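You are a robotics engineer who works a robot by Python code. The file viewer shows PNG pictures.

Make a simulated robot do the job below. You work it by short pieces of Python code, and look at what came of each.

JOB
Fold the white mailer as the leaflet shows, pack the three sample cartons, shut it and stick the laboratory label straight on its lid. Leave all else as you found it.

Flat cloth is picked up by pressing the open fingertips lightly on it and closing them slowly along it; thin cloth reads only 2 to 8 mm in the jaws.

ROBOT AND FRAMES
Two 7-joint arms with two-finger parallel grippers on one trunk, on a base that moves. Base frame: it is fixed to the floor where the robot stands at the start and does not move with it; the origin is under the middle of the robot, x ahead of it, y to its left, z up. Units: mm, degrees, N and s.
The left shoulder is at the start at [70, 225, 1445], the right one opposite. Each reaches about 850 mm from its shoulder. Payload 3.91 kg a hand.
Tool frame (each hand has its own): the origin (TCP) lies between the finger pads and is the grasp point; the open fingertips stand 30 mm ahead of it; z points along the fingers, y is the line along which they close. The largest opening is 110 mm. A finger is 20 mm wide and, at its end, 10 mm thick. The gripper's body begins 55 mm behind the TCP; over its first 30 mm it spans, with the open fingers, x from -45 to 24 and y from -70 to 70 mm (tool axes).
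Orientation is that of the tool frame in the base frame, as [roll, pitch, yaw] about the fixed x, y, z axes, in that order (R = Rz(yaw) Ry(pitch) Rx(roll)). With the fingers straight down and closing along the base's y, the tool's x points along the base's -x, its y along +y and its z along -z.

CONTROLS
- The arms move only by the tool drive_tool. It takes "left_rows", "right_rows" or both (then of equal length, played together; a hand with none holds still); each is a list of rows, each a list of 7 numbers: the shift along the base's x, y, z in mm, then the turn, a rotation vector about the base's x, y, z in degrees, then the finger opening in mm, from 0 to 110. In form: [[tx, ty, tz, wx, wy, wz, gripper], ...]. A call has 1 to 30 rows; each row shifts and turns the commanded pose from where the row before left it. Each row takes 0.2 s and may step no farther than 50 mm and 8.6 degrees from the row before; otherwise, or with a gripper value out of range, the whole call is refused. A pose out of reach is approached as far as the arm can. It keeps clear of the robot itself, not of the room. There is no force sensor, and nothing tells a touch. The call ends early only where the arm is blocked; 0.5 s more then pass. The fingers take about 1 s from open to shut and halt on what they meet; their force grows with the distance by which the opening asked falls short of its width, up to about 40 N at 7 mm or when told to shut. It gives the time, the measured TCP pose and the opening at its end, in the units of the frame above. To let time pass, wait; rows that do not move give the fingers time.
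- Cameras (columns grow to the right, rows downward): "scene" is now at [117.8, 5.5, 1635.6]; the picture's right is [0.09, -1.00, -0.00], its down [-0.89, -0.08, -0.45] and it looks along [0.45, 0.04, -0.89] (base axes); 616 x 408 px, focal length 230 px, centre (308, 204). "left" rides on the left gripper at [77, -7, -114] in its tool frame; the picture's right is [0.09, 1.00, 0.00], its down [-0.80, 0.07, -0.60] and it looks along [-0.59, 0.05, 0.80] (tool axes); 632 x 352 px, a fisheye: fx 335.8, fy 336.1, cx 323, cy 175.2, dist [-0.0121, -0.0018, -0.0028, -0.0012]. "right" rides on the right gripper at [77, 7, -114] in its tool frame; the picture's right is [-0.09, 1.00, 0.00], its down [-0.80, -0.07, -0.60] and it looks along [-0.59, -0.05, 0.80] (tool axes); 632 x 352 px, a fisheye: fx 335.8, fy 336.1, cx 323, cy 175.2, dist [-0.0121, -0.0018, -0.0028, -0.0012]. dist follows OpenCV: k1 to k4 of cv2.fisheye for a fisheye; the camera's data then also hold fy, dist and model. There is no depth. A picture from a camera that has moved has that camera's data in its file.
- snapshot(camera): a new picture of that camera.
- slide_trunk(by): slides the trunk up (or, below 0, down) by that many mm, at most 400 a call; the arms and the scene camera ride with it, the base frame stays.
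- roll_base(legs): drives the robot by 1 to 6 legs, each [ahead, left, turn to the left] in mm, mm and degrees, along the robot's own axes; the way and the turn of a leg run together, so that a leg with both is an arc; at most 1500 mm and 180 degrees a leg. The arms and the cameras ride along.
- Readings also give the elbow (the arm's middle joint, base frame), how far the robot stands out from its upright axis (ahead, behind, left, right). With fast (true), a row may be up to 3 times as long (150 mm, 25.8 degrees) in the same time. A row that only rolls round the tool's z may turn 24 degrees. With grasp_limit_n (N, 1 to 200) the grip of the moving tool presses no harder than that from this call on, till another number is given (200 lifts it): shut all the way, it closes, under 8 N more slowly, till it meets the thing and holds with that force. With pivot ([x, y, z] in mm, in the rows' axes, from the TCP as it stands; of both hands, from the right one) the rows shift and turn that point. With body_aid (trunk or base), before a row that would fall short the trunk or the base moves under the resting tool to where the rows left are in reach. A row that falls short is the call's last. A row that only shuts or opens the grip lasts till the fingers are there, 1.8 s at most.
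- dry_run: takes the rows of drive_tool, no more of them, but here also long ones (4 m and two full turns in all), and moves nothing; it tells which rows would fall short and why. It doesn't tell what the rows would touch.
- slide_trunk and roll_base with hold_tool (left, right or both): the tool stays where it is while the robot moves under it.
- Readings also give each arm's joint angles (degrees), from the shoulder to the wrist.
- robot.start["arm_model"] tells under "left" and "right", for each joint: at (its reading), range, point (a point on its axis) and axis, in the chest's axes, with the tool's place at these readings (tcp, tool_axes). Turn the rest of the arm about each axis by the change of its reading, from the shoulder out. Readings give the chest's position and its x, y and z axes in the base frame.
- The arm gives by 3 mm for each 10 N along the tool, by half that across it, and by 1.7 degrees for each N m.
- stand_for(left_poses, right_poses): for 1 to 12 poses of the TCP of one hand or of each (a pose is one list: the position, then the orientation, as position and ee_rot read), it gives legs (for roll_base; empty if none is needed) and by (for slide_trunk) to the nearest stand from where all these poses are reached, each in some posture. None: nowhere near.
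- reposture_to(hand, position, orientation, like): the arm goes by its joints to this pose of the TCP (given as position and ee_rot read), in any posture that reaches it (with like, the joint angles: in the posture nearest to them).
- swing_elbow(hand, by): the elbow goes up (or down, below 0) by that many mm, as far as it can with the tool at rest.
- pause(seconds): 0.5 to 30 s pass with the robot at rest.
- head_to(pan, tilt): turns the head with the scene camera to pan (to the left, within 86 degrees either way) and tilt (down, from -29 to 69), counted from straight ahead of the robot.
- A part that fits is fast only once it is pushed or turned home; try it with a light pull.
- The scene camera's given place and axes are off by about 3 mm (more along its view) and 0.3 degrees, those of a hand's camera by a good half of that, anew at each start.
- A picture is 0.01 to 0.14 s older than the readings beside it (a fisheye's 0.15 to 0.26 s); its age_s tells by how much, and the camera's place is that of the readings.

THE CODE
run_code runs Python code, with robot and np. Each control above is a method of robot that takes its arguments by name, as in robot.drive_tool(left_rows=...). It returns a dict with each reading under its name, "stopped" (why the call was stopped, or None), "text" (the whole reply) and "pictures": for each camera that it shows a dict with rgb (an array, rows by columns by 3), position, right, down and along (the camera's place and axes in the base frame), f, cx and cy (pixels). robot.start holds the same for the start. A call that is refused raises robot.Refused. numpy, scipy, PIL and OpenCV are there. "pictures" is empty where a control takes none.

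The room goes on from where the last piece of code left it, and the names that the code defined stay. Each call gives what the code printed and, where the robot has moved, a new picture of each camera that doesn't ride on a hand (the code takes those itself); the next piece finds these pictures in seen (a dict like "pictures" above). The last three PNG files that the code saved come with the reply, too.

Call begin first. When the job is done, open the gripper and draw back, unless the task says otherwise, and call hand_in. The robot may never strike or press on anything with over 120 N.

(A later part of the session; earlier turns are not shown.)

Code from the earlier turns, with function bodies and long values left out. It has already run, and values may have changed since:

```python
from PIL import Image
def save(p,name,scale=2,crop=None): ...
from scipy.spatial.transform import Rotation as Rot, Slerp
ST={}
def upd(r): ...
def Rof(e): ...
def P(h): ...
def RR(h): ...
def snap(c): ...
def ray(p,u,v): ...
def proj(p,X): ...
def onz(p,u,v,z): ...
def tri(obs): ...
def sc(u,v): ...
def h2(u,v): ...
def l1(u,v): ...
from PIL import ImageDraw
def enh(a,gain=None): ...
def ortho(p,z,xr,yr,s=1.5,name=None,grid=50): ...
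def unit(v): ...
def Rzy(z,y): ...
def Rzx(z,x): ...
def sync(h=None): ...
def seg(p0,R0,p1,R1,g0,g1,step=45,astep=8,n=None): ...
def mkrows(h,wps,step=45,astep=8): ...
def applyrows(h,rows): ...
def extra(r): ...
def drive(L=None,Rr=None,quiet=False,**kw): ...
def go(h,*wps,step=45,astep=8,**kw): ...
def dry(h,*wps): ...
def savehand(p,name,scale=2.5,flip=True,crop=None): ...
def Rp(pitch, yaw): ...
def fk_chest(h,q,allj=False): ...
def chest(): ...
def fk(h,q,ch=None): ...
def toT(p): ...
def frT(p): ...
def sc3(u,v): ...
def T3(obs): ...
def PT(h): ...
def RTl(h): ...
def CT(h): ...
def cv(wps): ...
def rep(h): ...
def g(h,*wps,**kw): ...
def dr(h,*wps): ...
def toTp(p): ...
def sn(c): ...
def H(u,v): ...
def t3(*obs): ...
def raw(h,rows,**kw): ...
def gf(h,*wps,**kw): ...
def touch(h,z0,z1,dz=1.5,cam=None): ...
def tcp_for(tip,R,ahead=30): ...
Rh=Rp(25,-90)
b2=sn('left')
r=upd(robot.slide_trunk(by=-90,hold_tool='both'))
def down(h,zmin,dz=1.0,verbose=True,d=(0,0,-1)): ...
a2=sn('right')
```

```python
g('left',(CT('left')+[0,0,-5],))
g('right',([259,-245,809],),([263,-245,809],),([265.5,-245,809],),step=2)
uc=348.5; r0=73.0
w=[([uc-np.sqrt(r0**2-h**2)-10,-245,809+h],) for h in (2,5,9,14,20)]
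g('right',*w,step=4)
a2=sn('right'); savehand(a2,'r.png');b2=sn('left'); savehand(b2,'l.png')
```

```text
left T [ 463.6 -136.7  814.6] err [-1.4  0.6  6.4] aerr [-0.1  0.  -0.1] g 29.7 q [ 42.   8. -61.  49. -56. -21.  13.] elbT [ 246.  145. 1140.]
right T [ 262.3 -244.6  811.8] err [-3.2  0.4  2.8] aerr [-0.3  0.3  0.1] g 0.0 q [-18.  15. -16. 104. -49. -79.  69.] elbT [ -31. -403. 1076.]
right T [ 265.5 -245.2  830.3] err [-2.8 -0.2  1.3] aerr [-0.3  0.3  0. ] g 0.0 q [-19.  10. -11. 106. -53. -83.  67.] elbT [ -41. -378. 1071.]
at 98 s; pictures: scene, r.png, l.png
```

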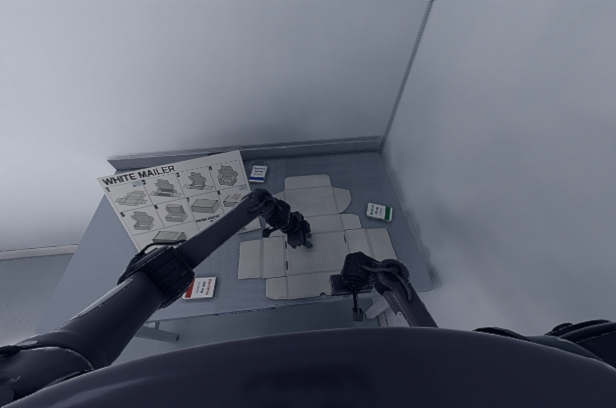

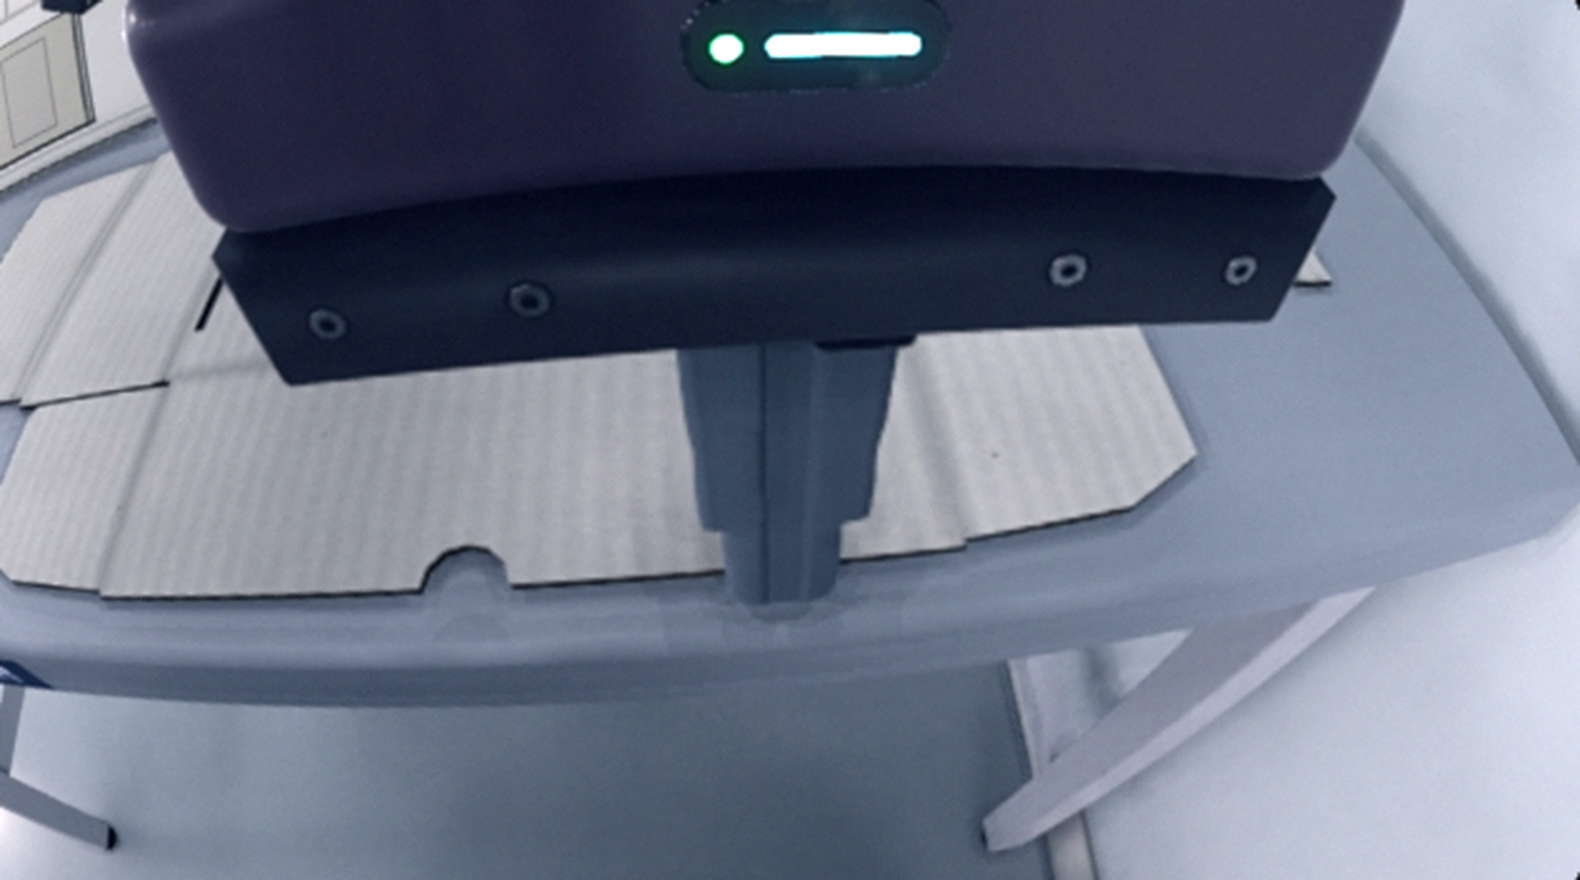

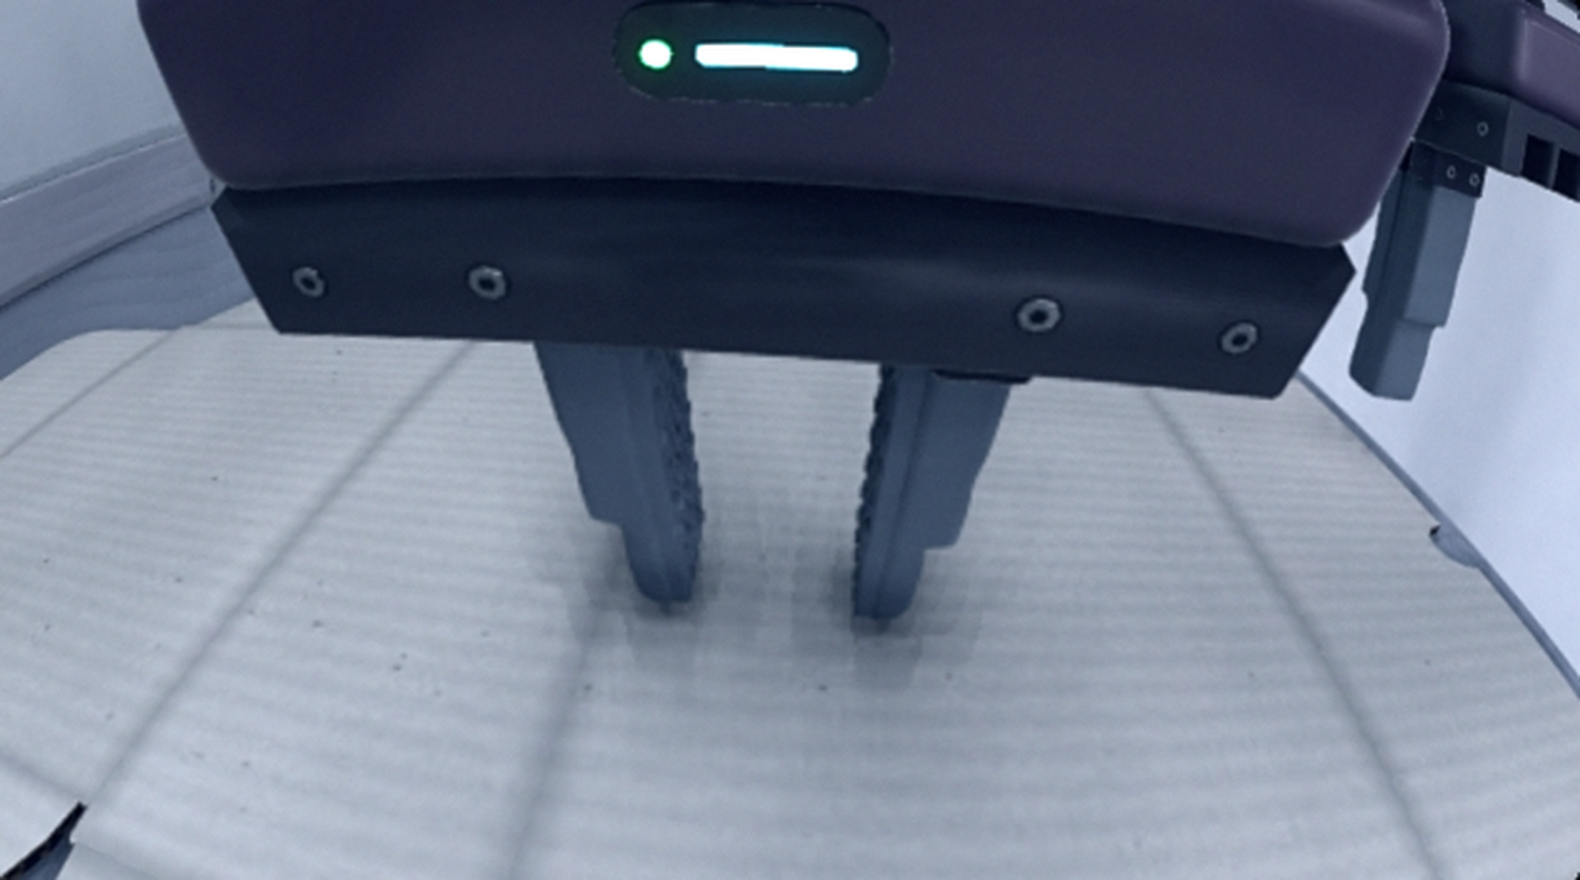

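```python
g('right',([258,-245,825],),([260,-245,812],),([260,-245,809.5],),step=10)
for u in np.arange(261.5,273,1.5):
    g('right',([u,-245,809.5],),quiet=True); print(u,PT('right'),PT('left'))
a3=sn('right'); savehand(a3,'r.png');b3=sn('left'); savehand(b3,'l.png')
```

```text
right T [ 258.5 -244.1  813.8] err [-1.5  0.9  4.3] aerr [-0.3  0.3  0. ] g 0.0 q [-18.  15. -16. 104. -49. -79.  69.] elbT [ -36. -403. 1077.]
261.5 [ 259.8 -243.6  811.4] [ 463.7 -136.8  814.5]
263.0 [ 260.7 -243.8  811.9] [ 463.7 -136.8  814.5]
264.5 [ 262.5 -243.9  812.2] [ 463.7 -136.8  814.5]
266.0 [ 262.3 -245.5  811.8] [ 463.7 -136.8  814.5]
267.5 [ 262.7 -246.3  811.5] [ 463.8 -136.8  814.6]
269.0 [ 265.1 -245.9  811.5] [ 464.2 -136.8  814.6]
270.5 [ 266.  -246.9  810.6] [ 463.8 -136.6  813.1]
272.0 [ 267.5 -245.5  810.5] [ 464.5 -137.2  814.3]
at 103 s; pictures: scene, r.png, l.png
```

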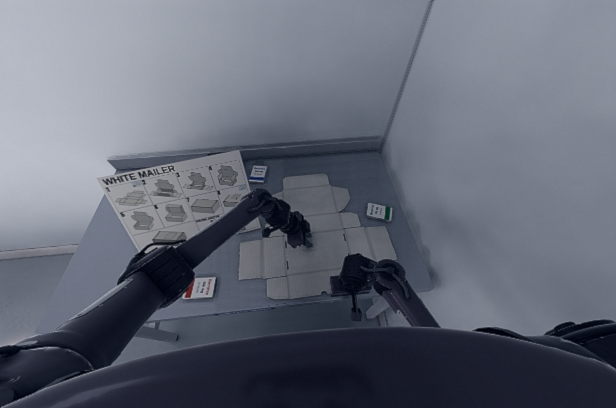

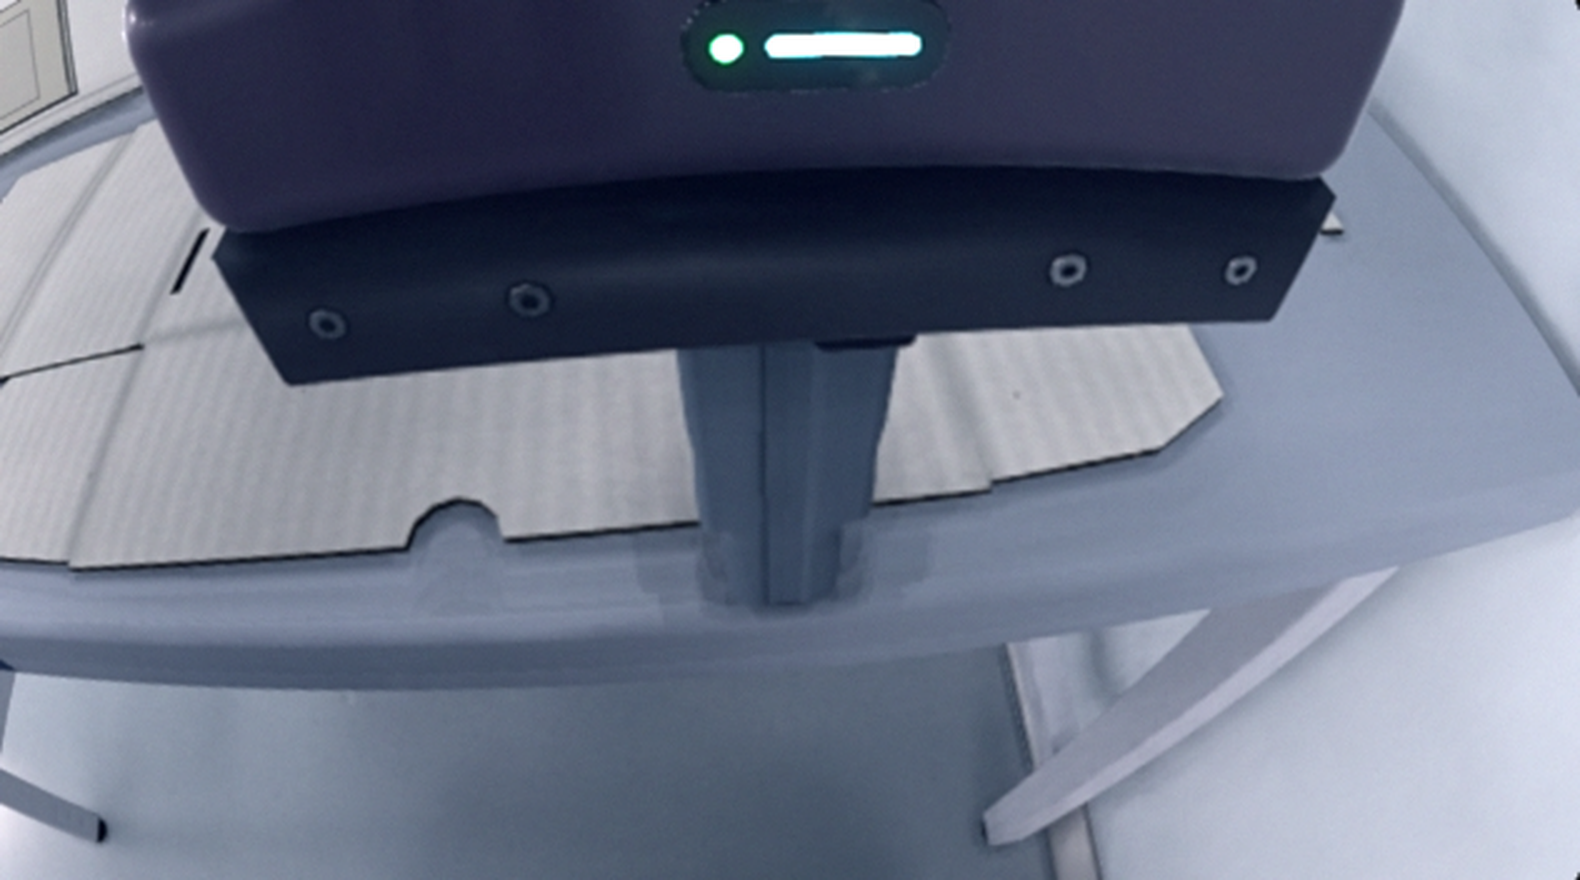

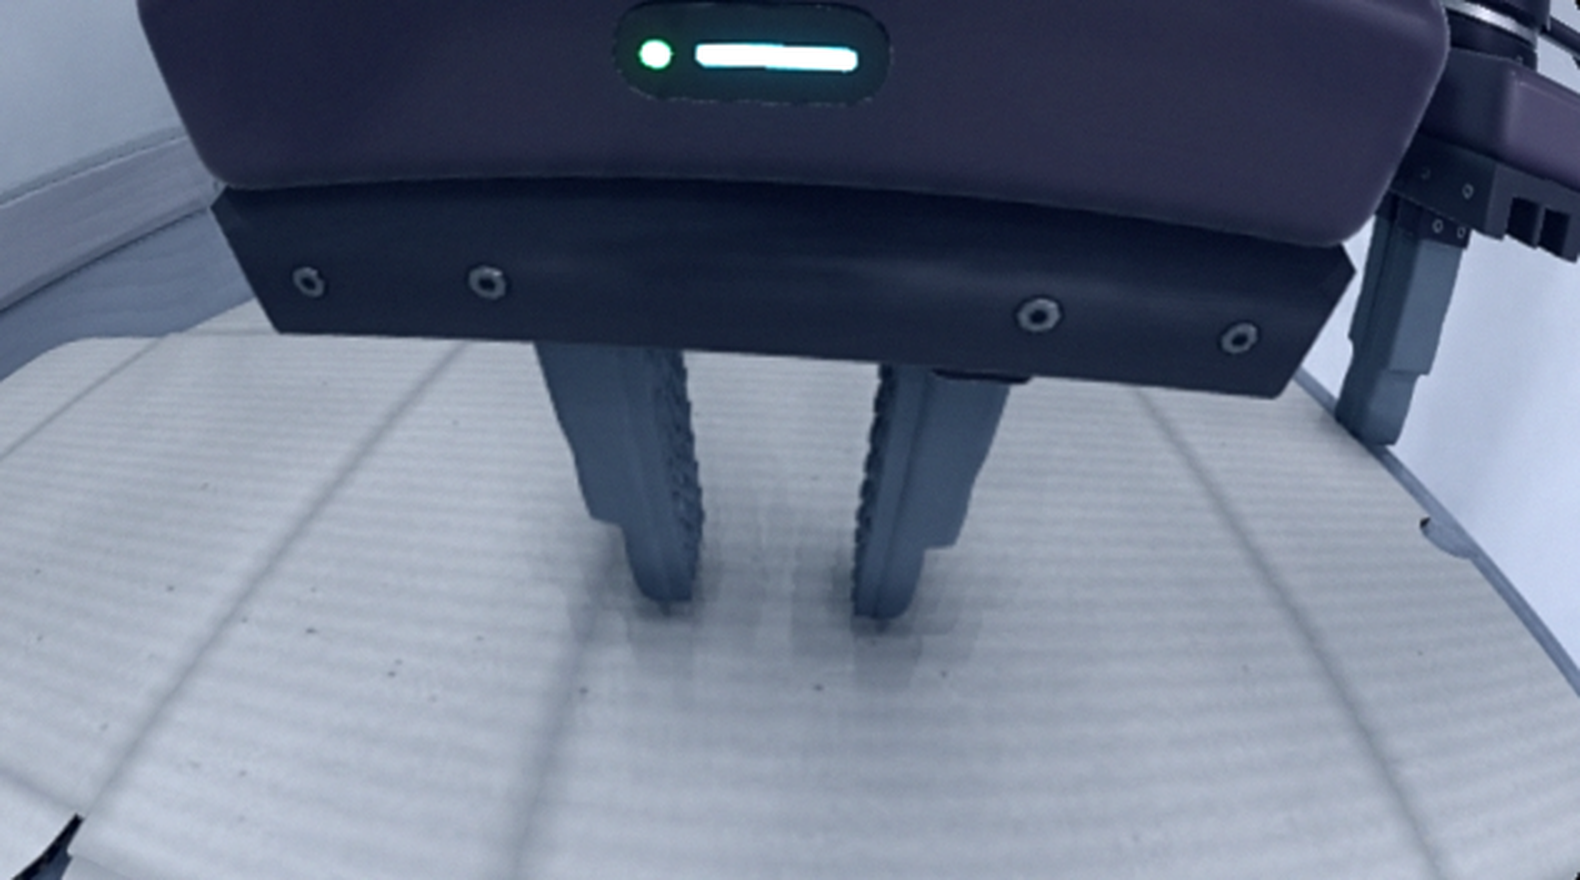

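```python
w=[([272+du,-245,809.5+h],) for du,h in ((0.5,3),(1.5,7),(3,12),(5,17),(8,22))]
g('right',*w,step=3)
a3=sn('right'); savehand(a3,'r.png');b3=sn('left'); savehand(b3,'l.png')
```

```text
right T [ 277.7 -245.   833.1] err [-2.3  0.   1.6] aerr [-0.2  0.2  0.1] g 0.0 q [-18.   8. -10. 106. -53. -84.  65.] elbT [ -34. -368. 1068.]
at 105 s; pictures: scene, r.png, l.png
```

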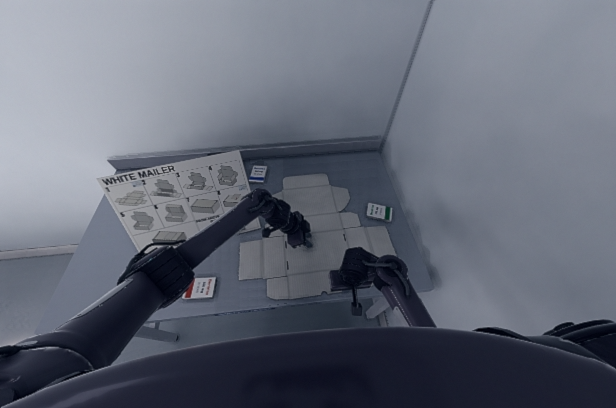

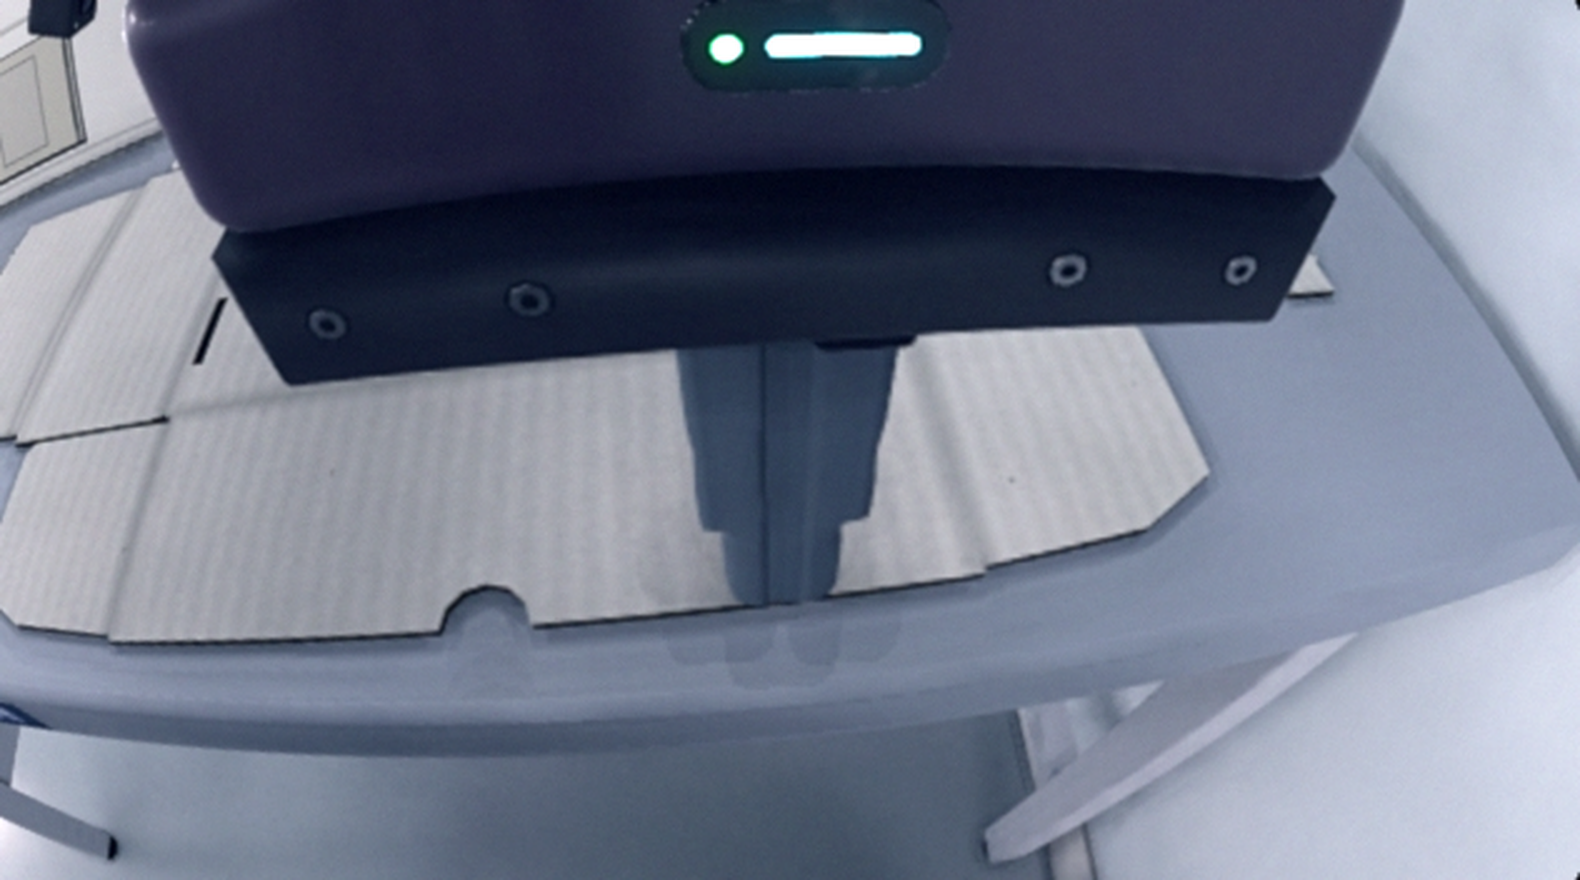

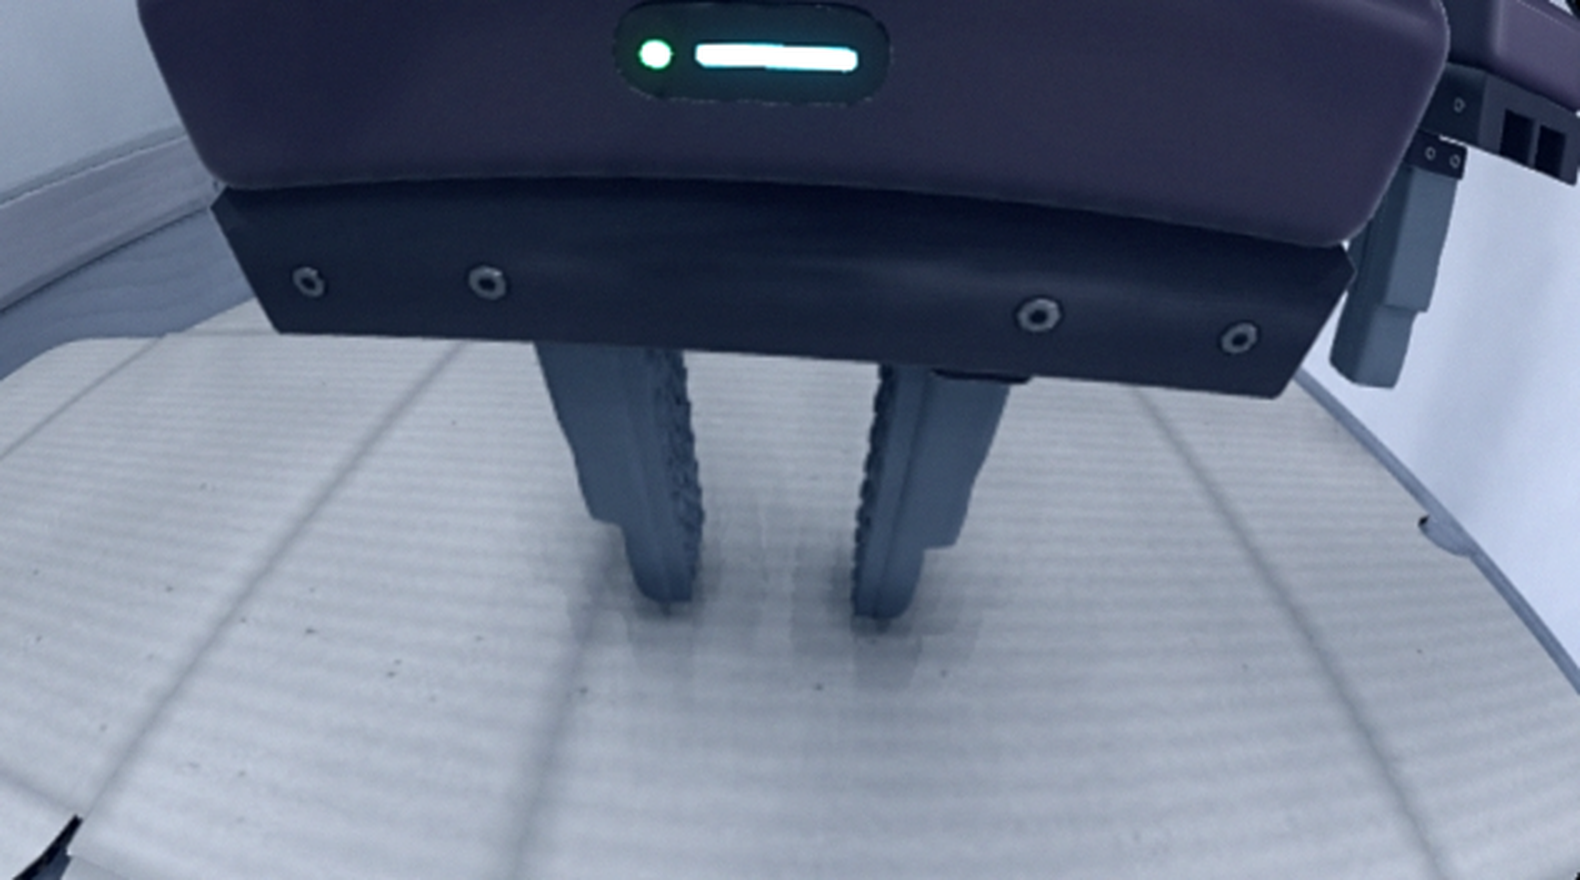

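```python
g('left',(CT('left')+[0,0,20],None,70),quiet=True)
g('left',(tcp_for([440,-140,795],Rh),),(tcp_for([440,-140,779],Rh),),step=10)
Rq=Rot.from_euler('y',-2,degrees=True)*Rp(0,90)
print(Rq.as_matrix().round(2))
dr('right',([290,-240,860],),([315,-235,850],Rq,110),([315,-235,812],))
```

```text
left T [ 438.5 -127.   814.1] err [-1.5  0.3  7.9] aerr [-0.2 -0.1  0. ] g 69.5 q [ 38.  13. -61.  58. -56. -23.  16.] elbT [ 230.  169. 1130.]
[[-0. -1.  0.]
 [-1.  0.  0.]
 [-0. -0. -1.]]
every row is in reach
at 108 s; pictures: scene
```

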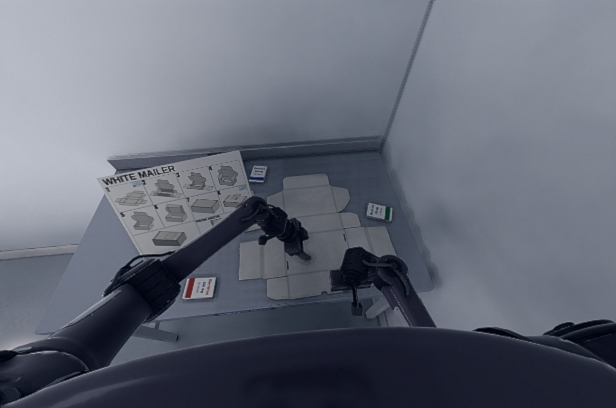

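```python
Rq=Rot.from_euler('y',-1.5,degrees=True)*Rp(0,90)
g('right',([290,-240,860],),([326,-235,850],Rq,110),([326,-235,818],))
cr=down('right',803)
a3=sn('right'); savehand(a3,'r.png');b3=sn('left'); savehand(b3,'l.png')
```

```text
right T [ 324.  -235.   817.9] err [-2.  -0.  -0.1] aerr [-0.2 -0.   0.4] g 109.7 q [ -5.  12. -16.  95. -60. -79. -12.] elbT [  30. -387. 1059.]
right contact [(817.0, 818.0), (816.0, 819.4), (815.0, 815.2), (814.0, 814.6), (813.0, 814.4), (812.0, 813.6), (811.0, 811.5), (810.0, 811.9), (809.0, 812.7), (808.0, 812.7)]
at 116 s; pictures: scene, r.png, l.png
```

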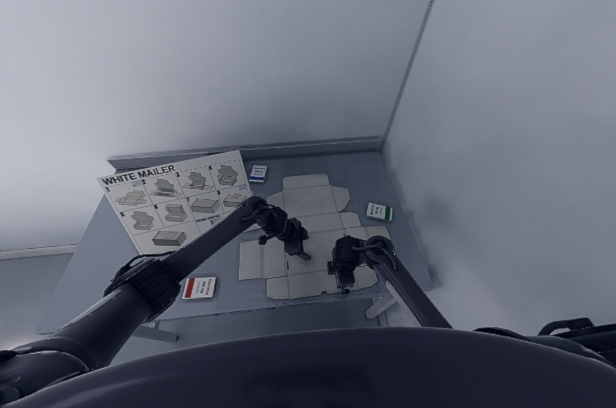

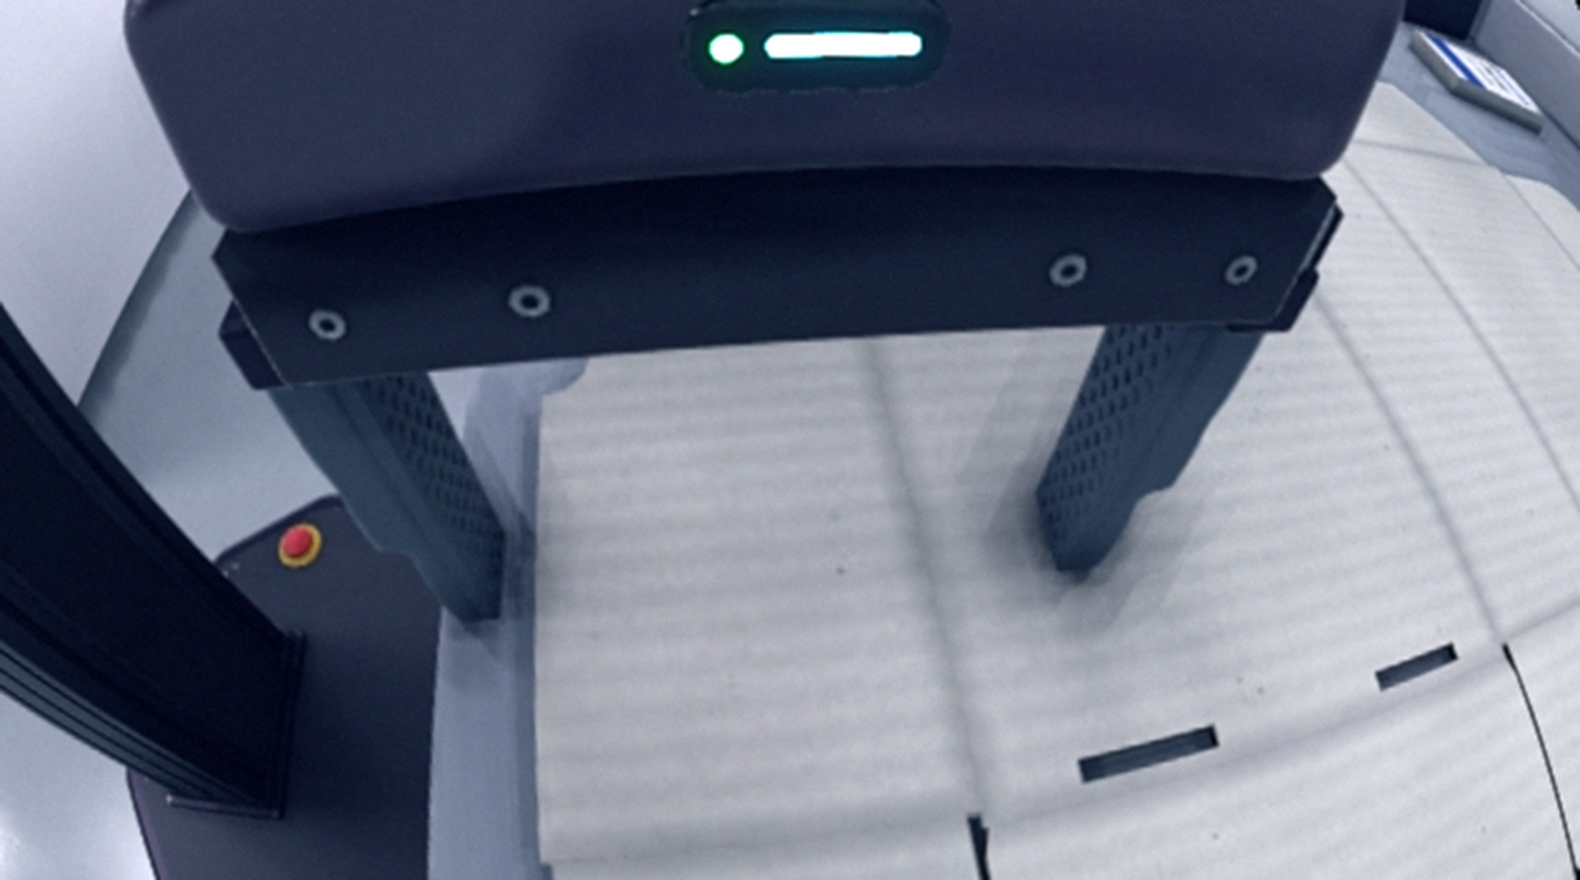

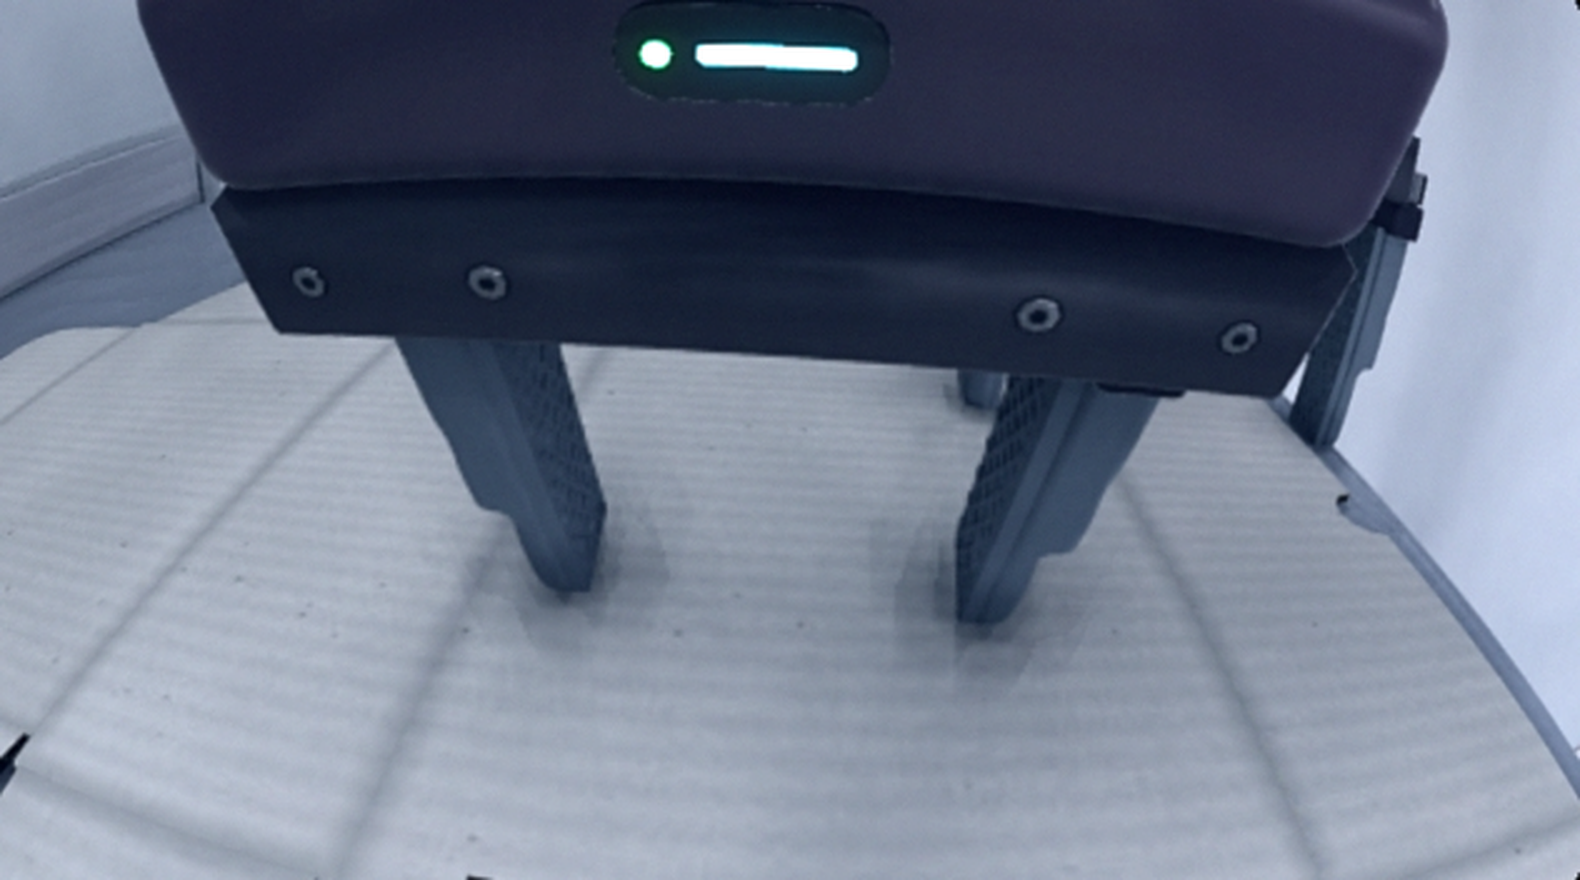

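```python
def strip(ps_,name,crop,scale=3,cols=4,labels=None):
    ims=[]
    for i,p in enumerate(ps_):
        im=Image.fromarray(enh(p['rgb'])).rotate(180).crop([int(c/2.5) for c in crop])
        im=im.resize((int(im.width*scale),int(im.height*scale)),Image.LANCZOS)
        ImageDraw.Draw(im).text((4,4),str(labels[i] if labels else i),fill=(255,255,0)); ims.append(im)
    w,h=ims[0].size; rows=(len(ims)+cols-1)//cols
    out=Image.new('RGB',(w*cols,h*rows))
    for i,im in enumerate(ims): out.paste(im,((i%cols)*w,(i//cols)*h))
    out.save(name)
pp=[];lb=[]
for u,z in [(332,810.5),(335,810.5),(337,810.5),(337.5,812.5),(338,815),(338.7,818),(340,823),(342,829)]:
    g('right',([u,-235,z],),step=2,quiet=True); print(u,z,PT('right'),ST['right_opening']); pp.append(sn('right')); lb.append((u,z))
strip(pp,'r.png',(380,400,700,800),3,4,lb)
```

```text
332 810.5 [ 329.9 -234.5  812.8] 109.7
335 810.5 [ 331.4 -235.4  812. ] 109.9
337 810.5 [ 332.9 -235.5  811.5] 110.0
337.5 812.5 [ 334.7 -234.7  813.6] 110.0
338 815 [ 336.3 -235.8  815.8] 109.5
338.7 818 [ 334.8 -234.8  818.9] 109.5
340 823 [ 337.  -234.8  824.3] 109.5
342 829 [ 340.6 -234.7  830.8] 109.5
at 123 s; pictures: scene, r.png
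```

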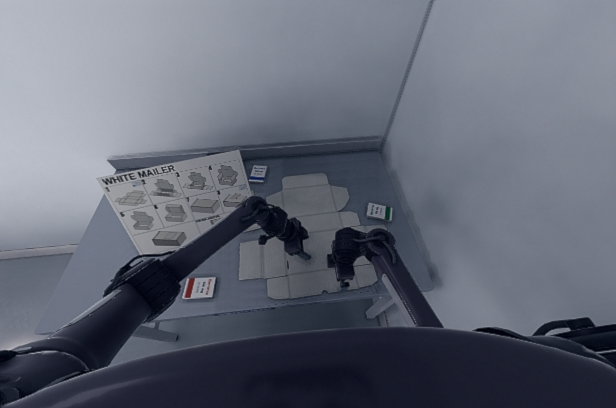

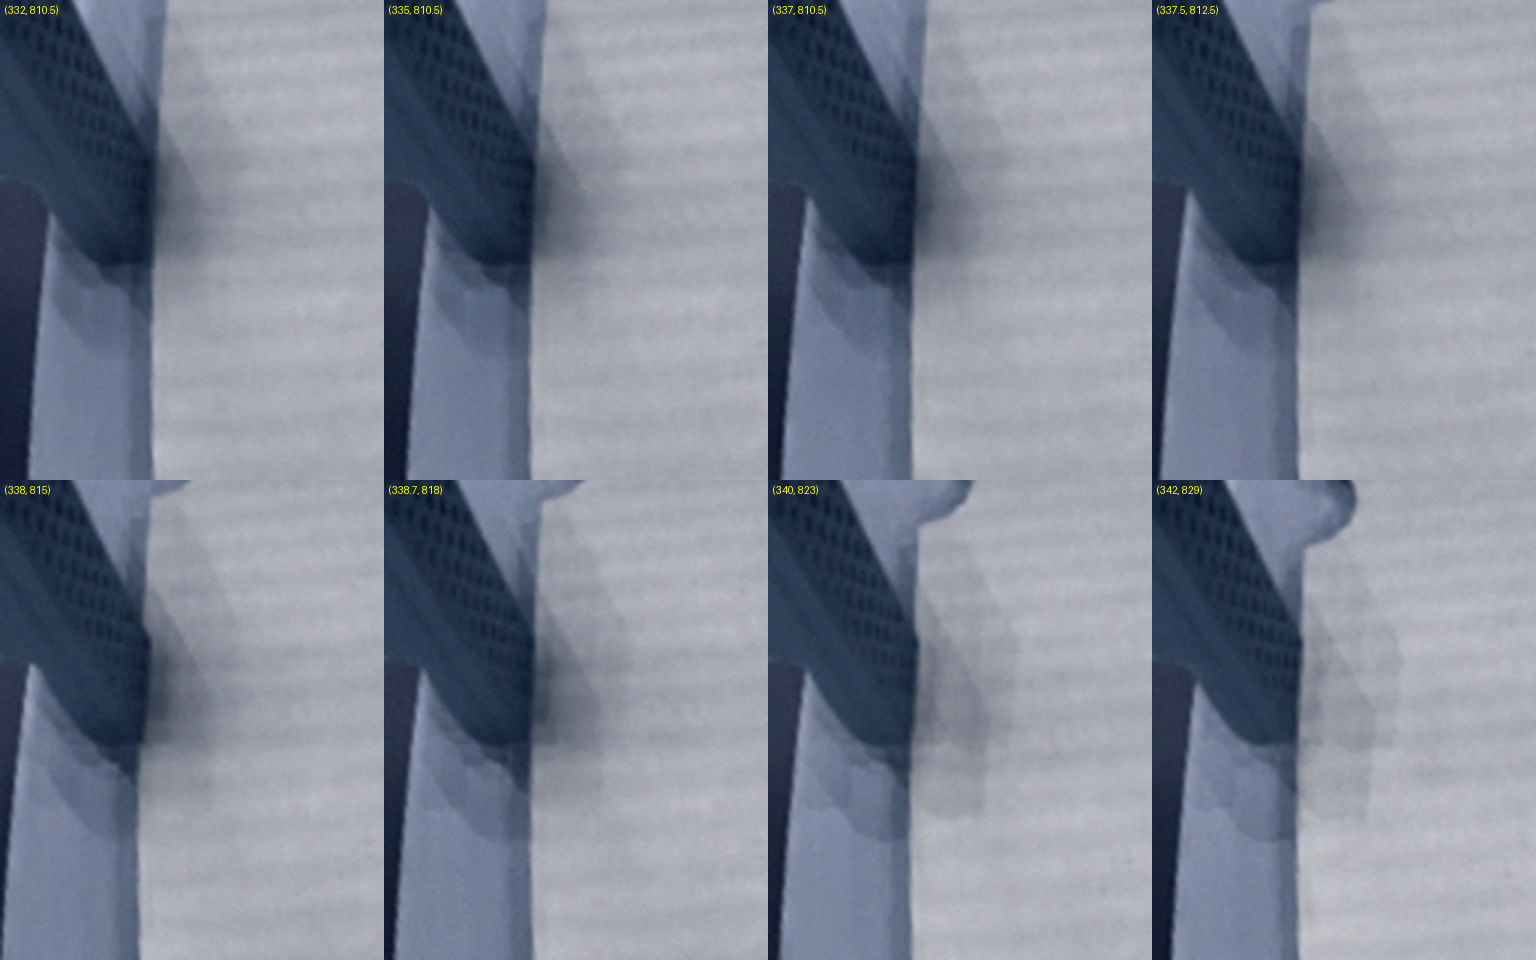

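```python
g('right',([326,-235,825],),([326,-235,813],),([326,-235,810.5],),step=10,quiet=True)
g('right',([333,-235,810.5],),step=3,quiet=True)
p0=sn('right')
u0=337.5
w=[([u0,-235,810.5],),([u0+0.2,-235,810.5],)]+[([u0+75*(1-np.cos(np.radians(a))),-235,810.5+75*np.sin(np.radians(a))],) for a in (12,25,40,55)]
g('right',*w,step=45)
a3=sn('right'); savehand(a3,'r.png');b3=sn('left'); savehand(b3,'l.png')
```

```text
right T [ 367.7 -233.   874.1] err [-1.8  2.   2.2] aerr [-0.   0.1  0.2] g 109.5 q [ -3.  -5.  -0.  97. -66. -96. -25.] elbT [  46. -304. 1057.]
at 126 s; pictures: scene, r.png, l.png
```

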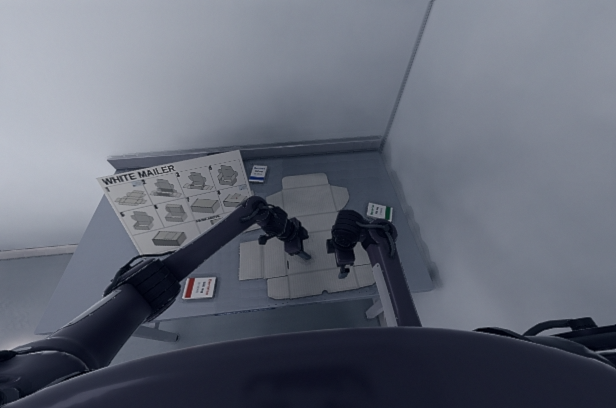

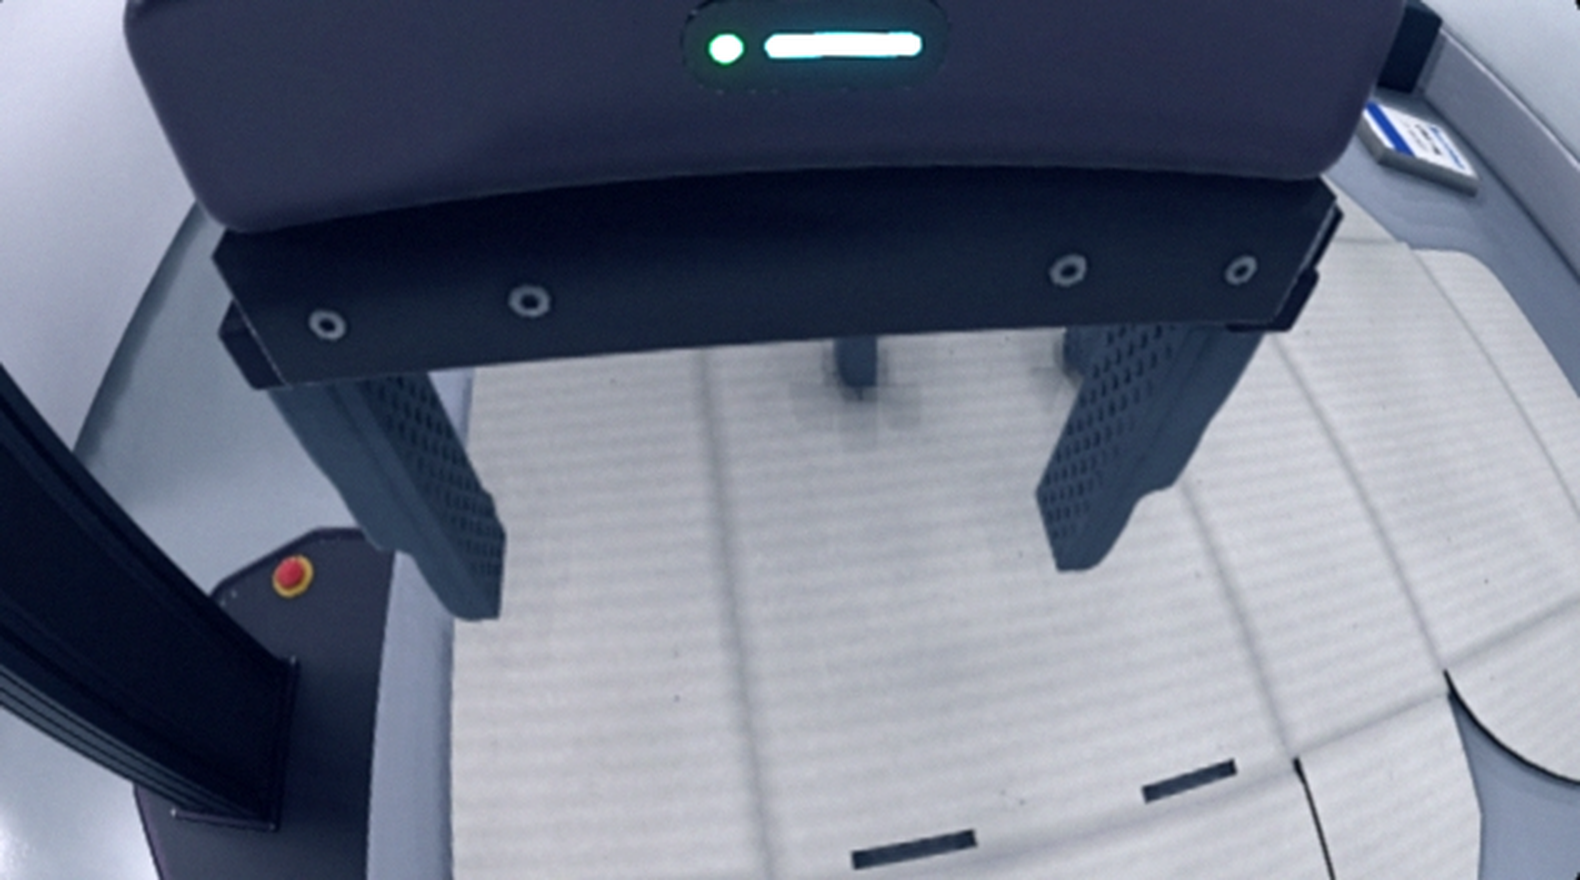

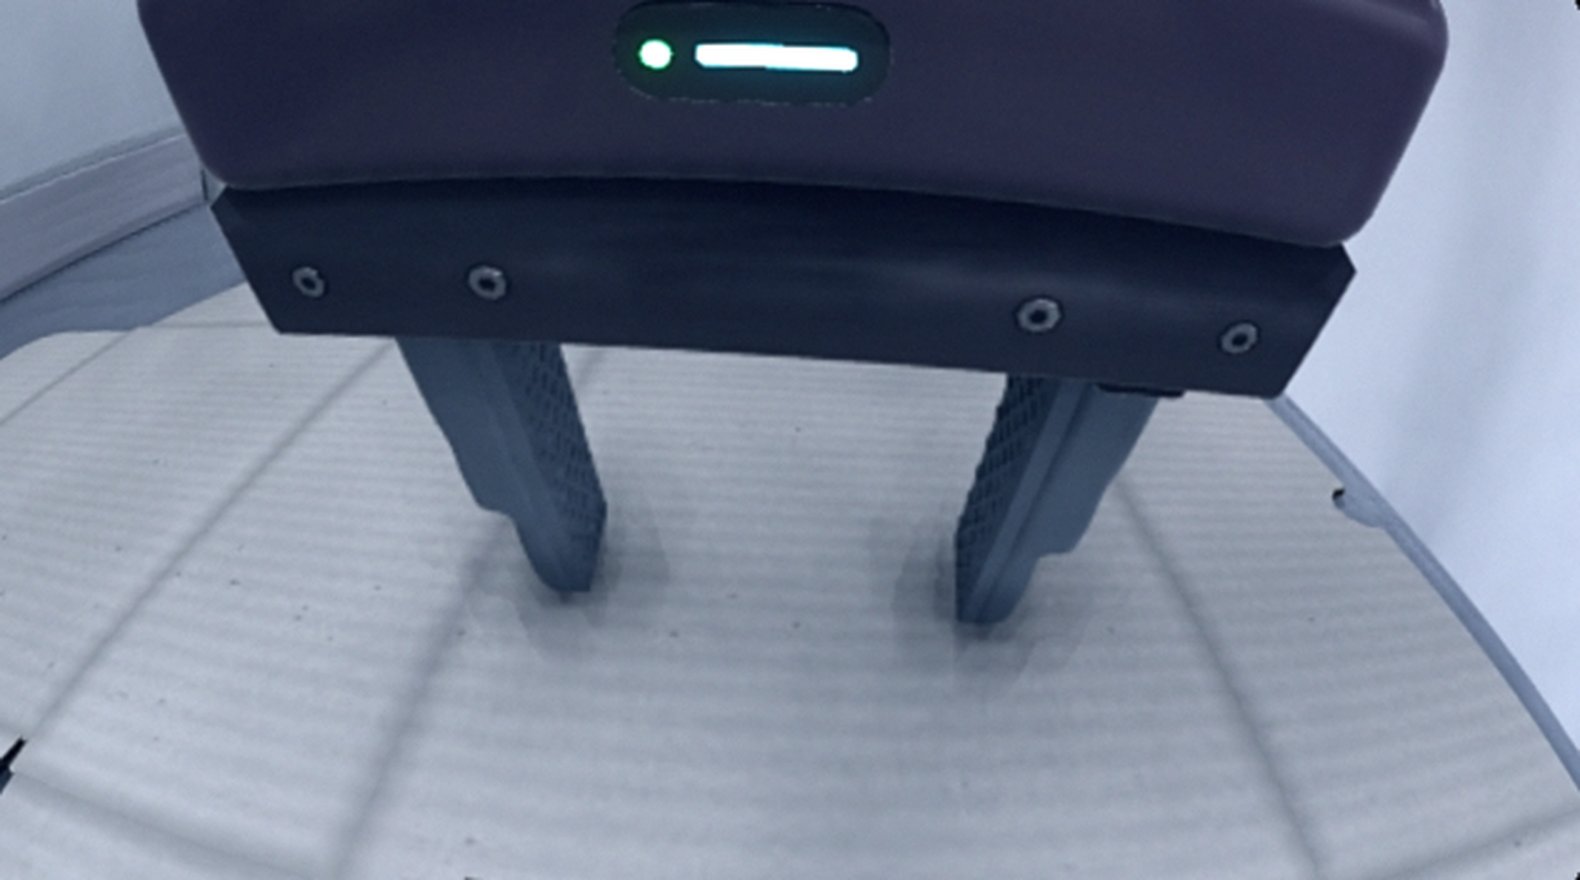

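```python
def blank_lines():
    L=[]
    def poly(pts): L.extend([(pts[i],pts[i+1]) for i in range(len(pts)-1)])
    poly([(-74.5,-115.5),(-74.5,115.5),(74.5,115.5),(74.5,-115.5),(-74.5,-115.5)])
    for s in(1,-1):
        poly([(-76,s*115.5),(-76,s*193.5),(76,s*193.5),(76,s*115.5)])
        poly([(-72,s*193.5),(-71,s*275),(71,s*275),(72,s*193.5)])
        for a in(39.3,-39.3): poly([(a-15,s*107),(a+15,s*107),(a+15,s*111.6),(a-15,s*111.6),(a-15,s*107)])
        for t in(1,-1): poly([(t*74.5,s*113),(t*150.5,s*113),(t*146,s*158),(t*133,s*183),(t*79,s*183),(t*77,s*113)])
        poly([(151.5,s*105),(300,s*105),(372,s*100),(372,0)])
    poly([(-150,-113),(-150,113)]);poly([(151.5,-113),(151.5,113)]);poly([(300,-105),(300,105)])
    return L
BP=[422.5,-174,0.8]; ZT=782
def B2T(a,b,h=0,bp=None):
    bp=bp or BP; t=np.radians(bp[2]); return np.array([bp[0]+a*np.cos(t)-b*np.sin(t),bp[1]+a*np.sin(t)+b*np.cos(t),ZT+h])
def T2B(p,bp=None):
    bp=bp or BP; t=np.radians(bp[2]); d=np.array(p,float)-[bp[0],bp[1],ZT]
    return np.array([d[0]*np.cos(t)+d[1]*np.sin(t),-d[0]*np.sin(t)+d[1]*np.cos(t),d[2]])
def fitpose(pairs):
    "pairs: ((a,b),Tpoint)"
    A=np.array([p[0] for p in pairs],float); Bq=np.array([p[1][:2] for p in pairs],float)
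    a=A-A.mean(0); b=Bq-Bq.mean(0); t=np.arctan2((a[:,0]*b[:,1]-a[:,1]*b[:,0]).sum(),(a*b).sum())
    R=np.array([[np.cos(t),-np.sin(t)],[np.sin(t),np.cos(t)]]); c=Bq.mean(0)-R@A.mean(0)
    print('res',np.linalg.norm((A@R.T+c)-Bq,axis=1)); return [float(c[0]),float(c[1]),float(np.degrees(t))]
def hz(p,u,v,z=782): return onz(p,*H(u,v),z)
BP=fitpose([((-54.3,-109.3),hz(a3,855,860)),((-24.3,-109.3),hz(a3,973,838)),((24.3,-109.3),hz(a3,1147,794)),((54.3,-109.3),hz(a3,1233,767)),((75.5,-114),hz(a3,1297,760)),((152.5,-105),hz(a3,1447,672))]); print(BP)
g('right',([340,-260,900],))
pl_=CT('left'); g('left',(pl_+[0,0,3],),quiet=True)
Rh2=Rot.from_euler('z',-2.7,degrees=True)*Rh
g('left',(pl_+[-50,0,3],Rh2),step=10)
g('left',(CT('left')+[0,0,-3],),quiet=True)
a3=sn('right'); savehand(a3,'r.png')
```

```text
res [0.3 0.6 0.2 1.  0.7 1.1]
[433.85178877891053, -172.0711597813056, 2.8302437762821655]
right T [ 336.3 -259.9  902.1] err [-3.7  0.1  2.1] aerr [-0.1 -0.1  0.2] g 109.5 q [-15.  -3.  -4. 112. -31. -98. -56.] elbT [ -16. -311. 1060.]
left T [ 389.2 -126.8  815. ] err [-0.8  0.5  5.8] aerr [-0.5 -0.1  0.4] g 68.8 q [ 32.  18. -62.  71. -56. -26.  18.] elbT [ 204.  200. 1114.]
at 130 s; pictures: scene, r.png
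```

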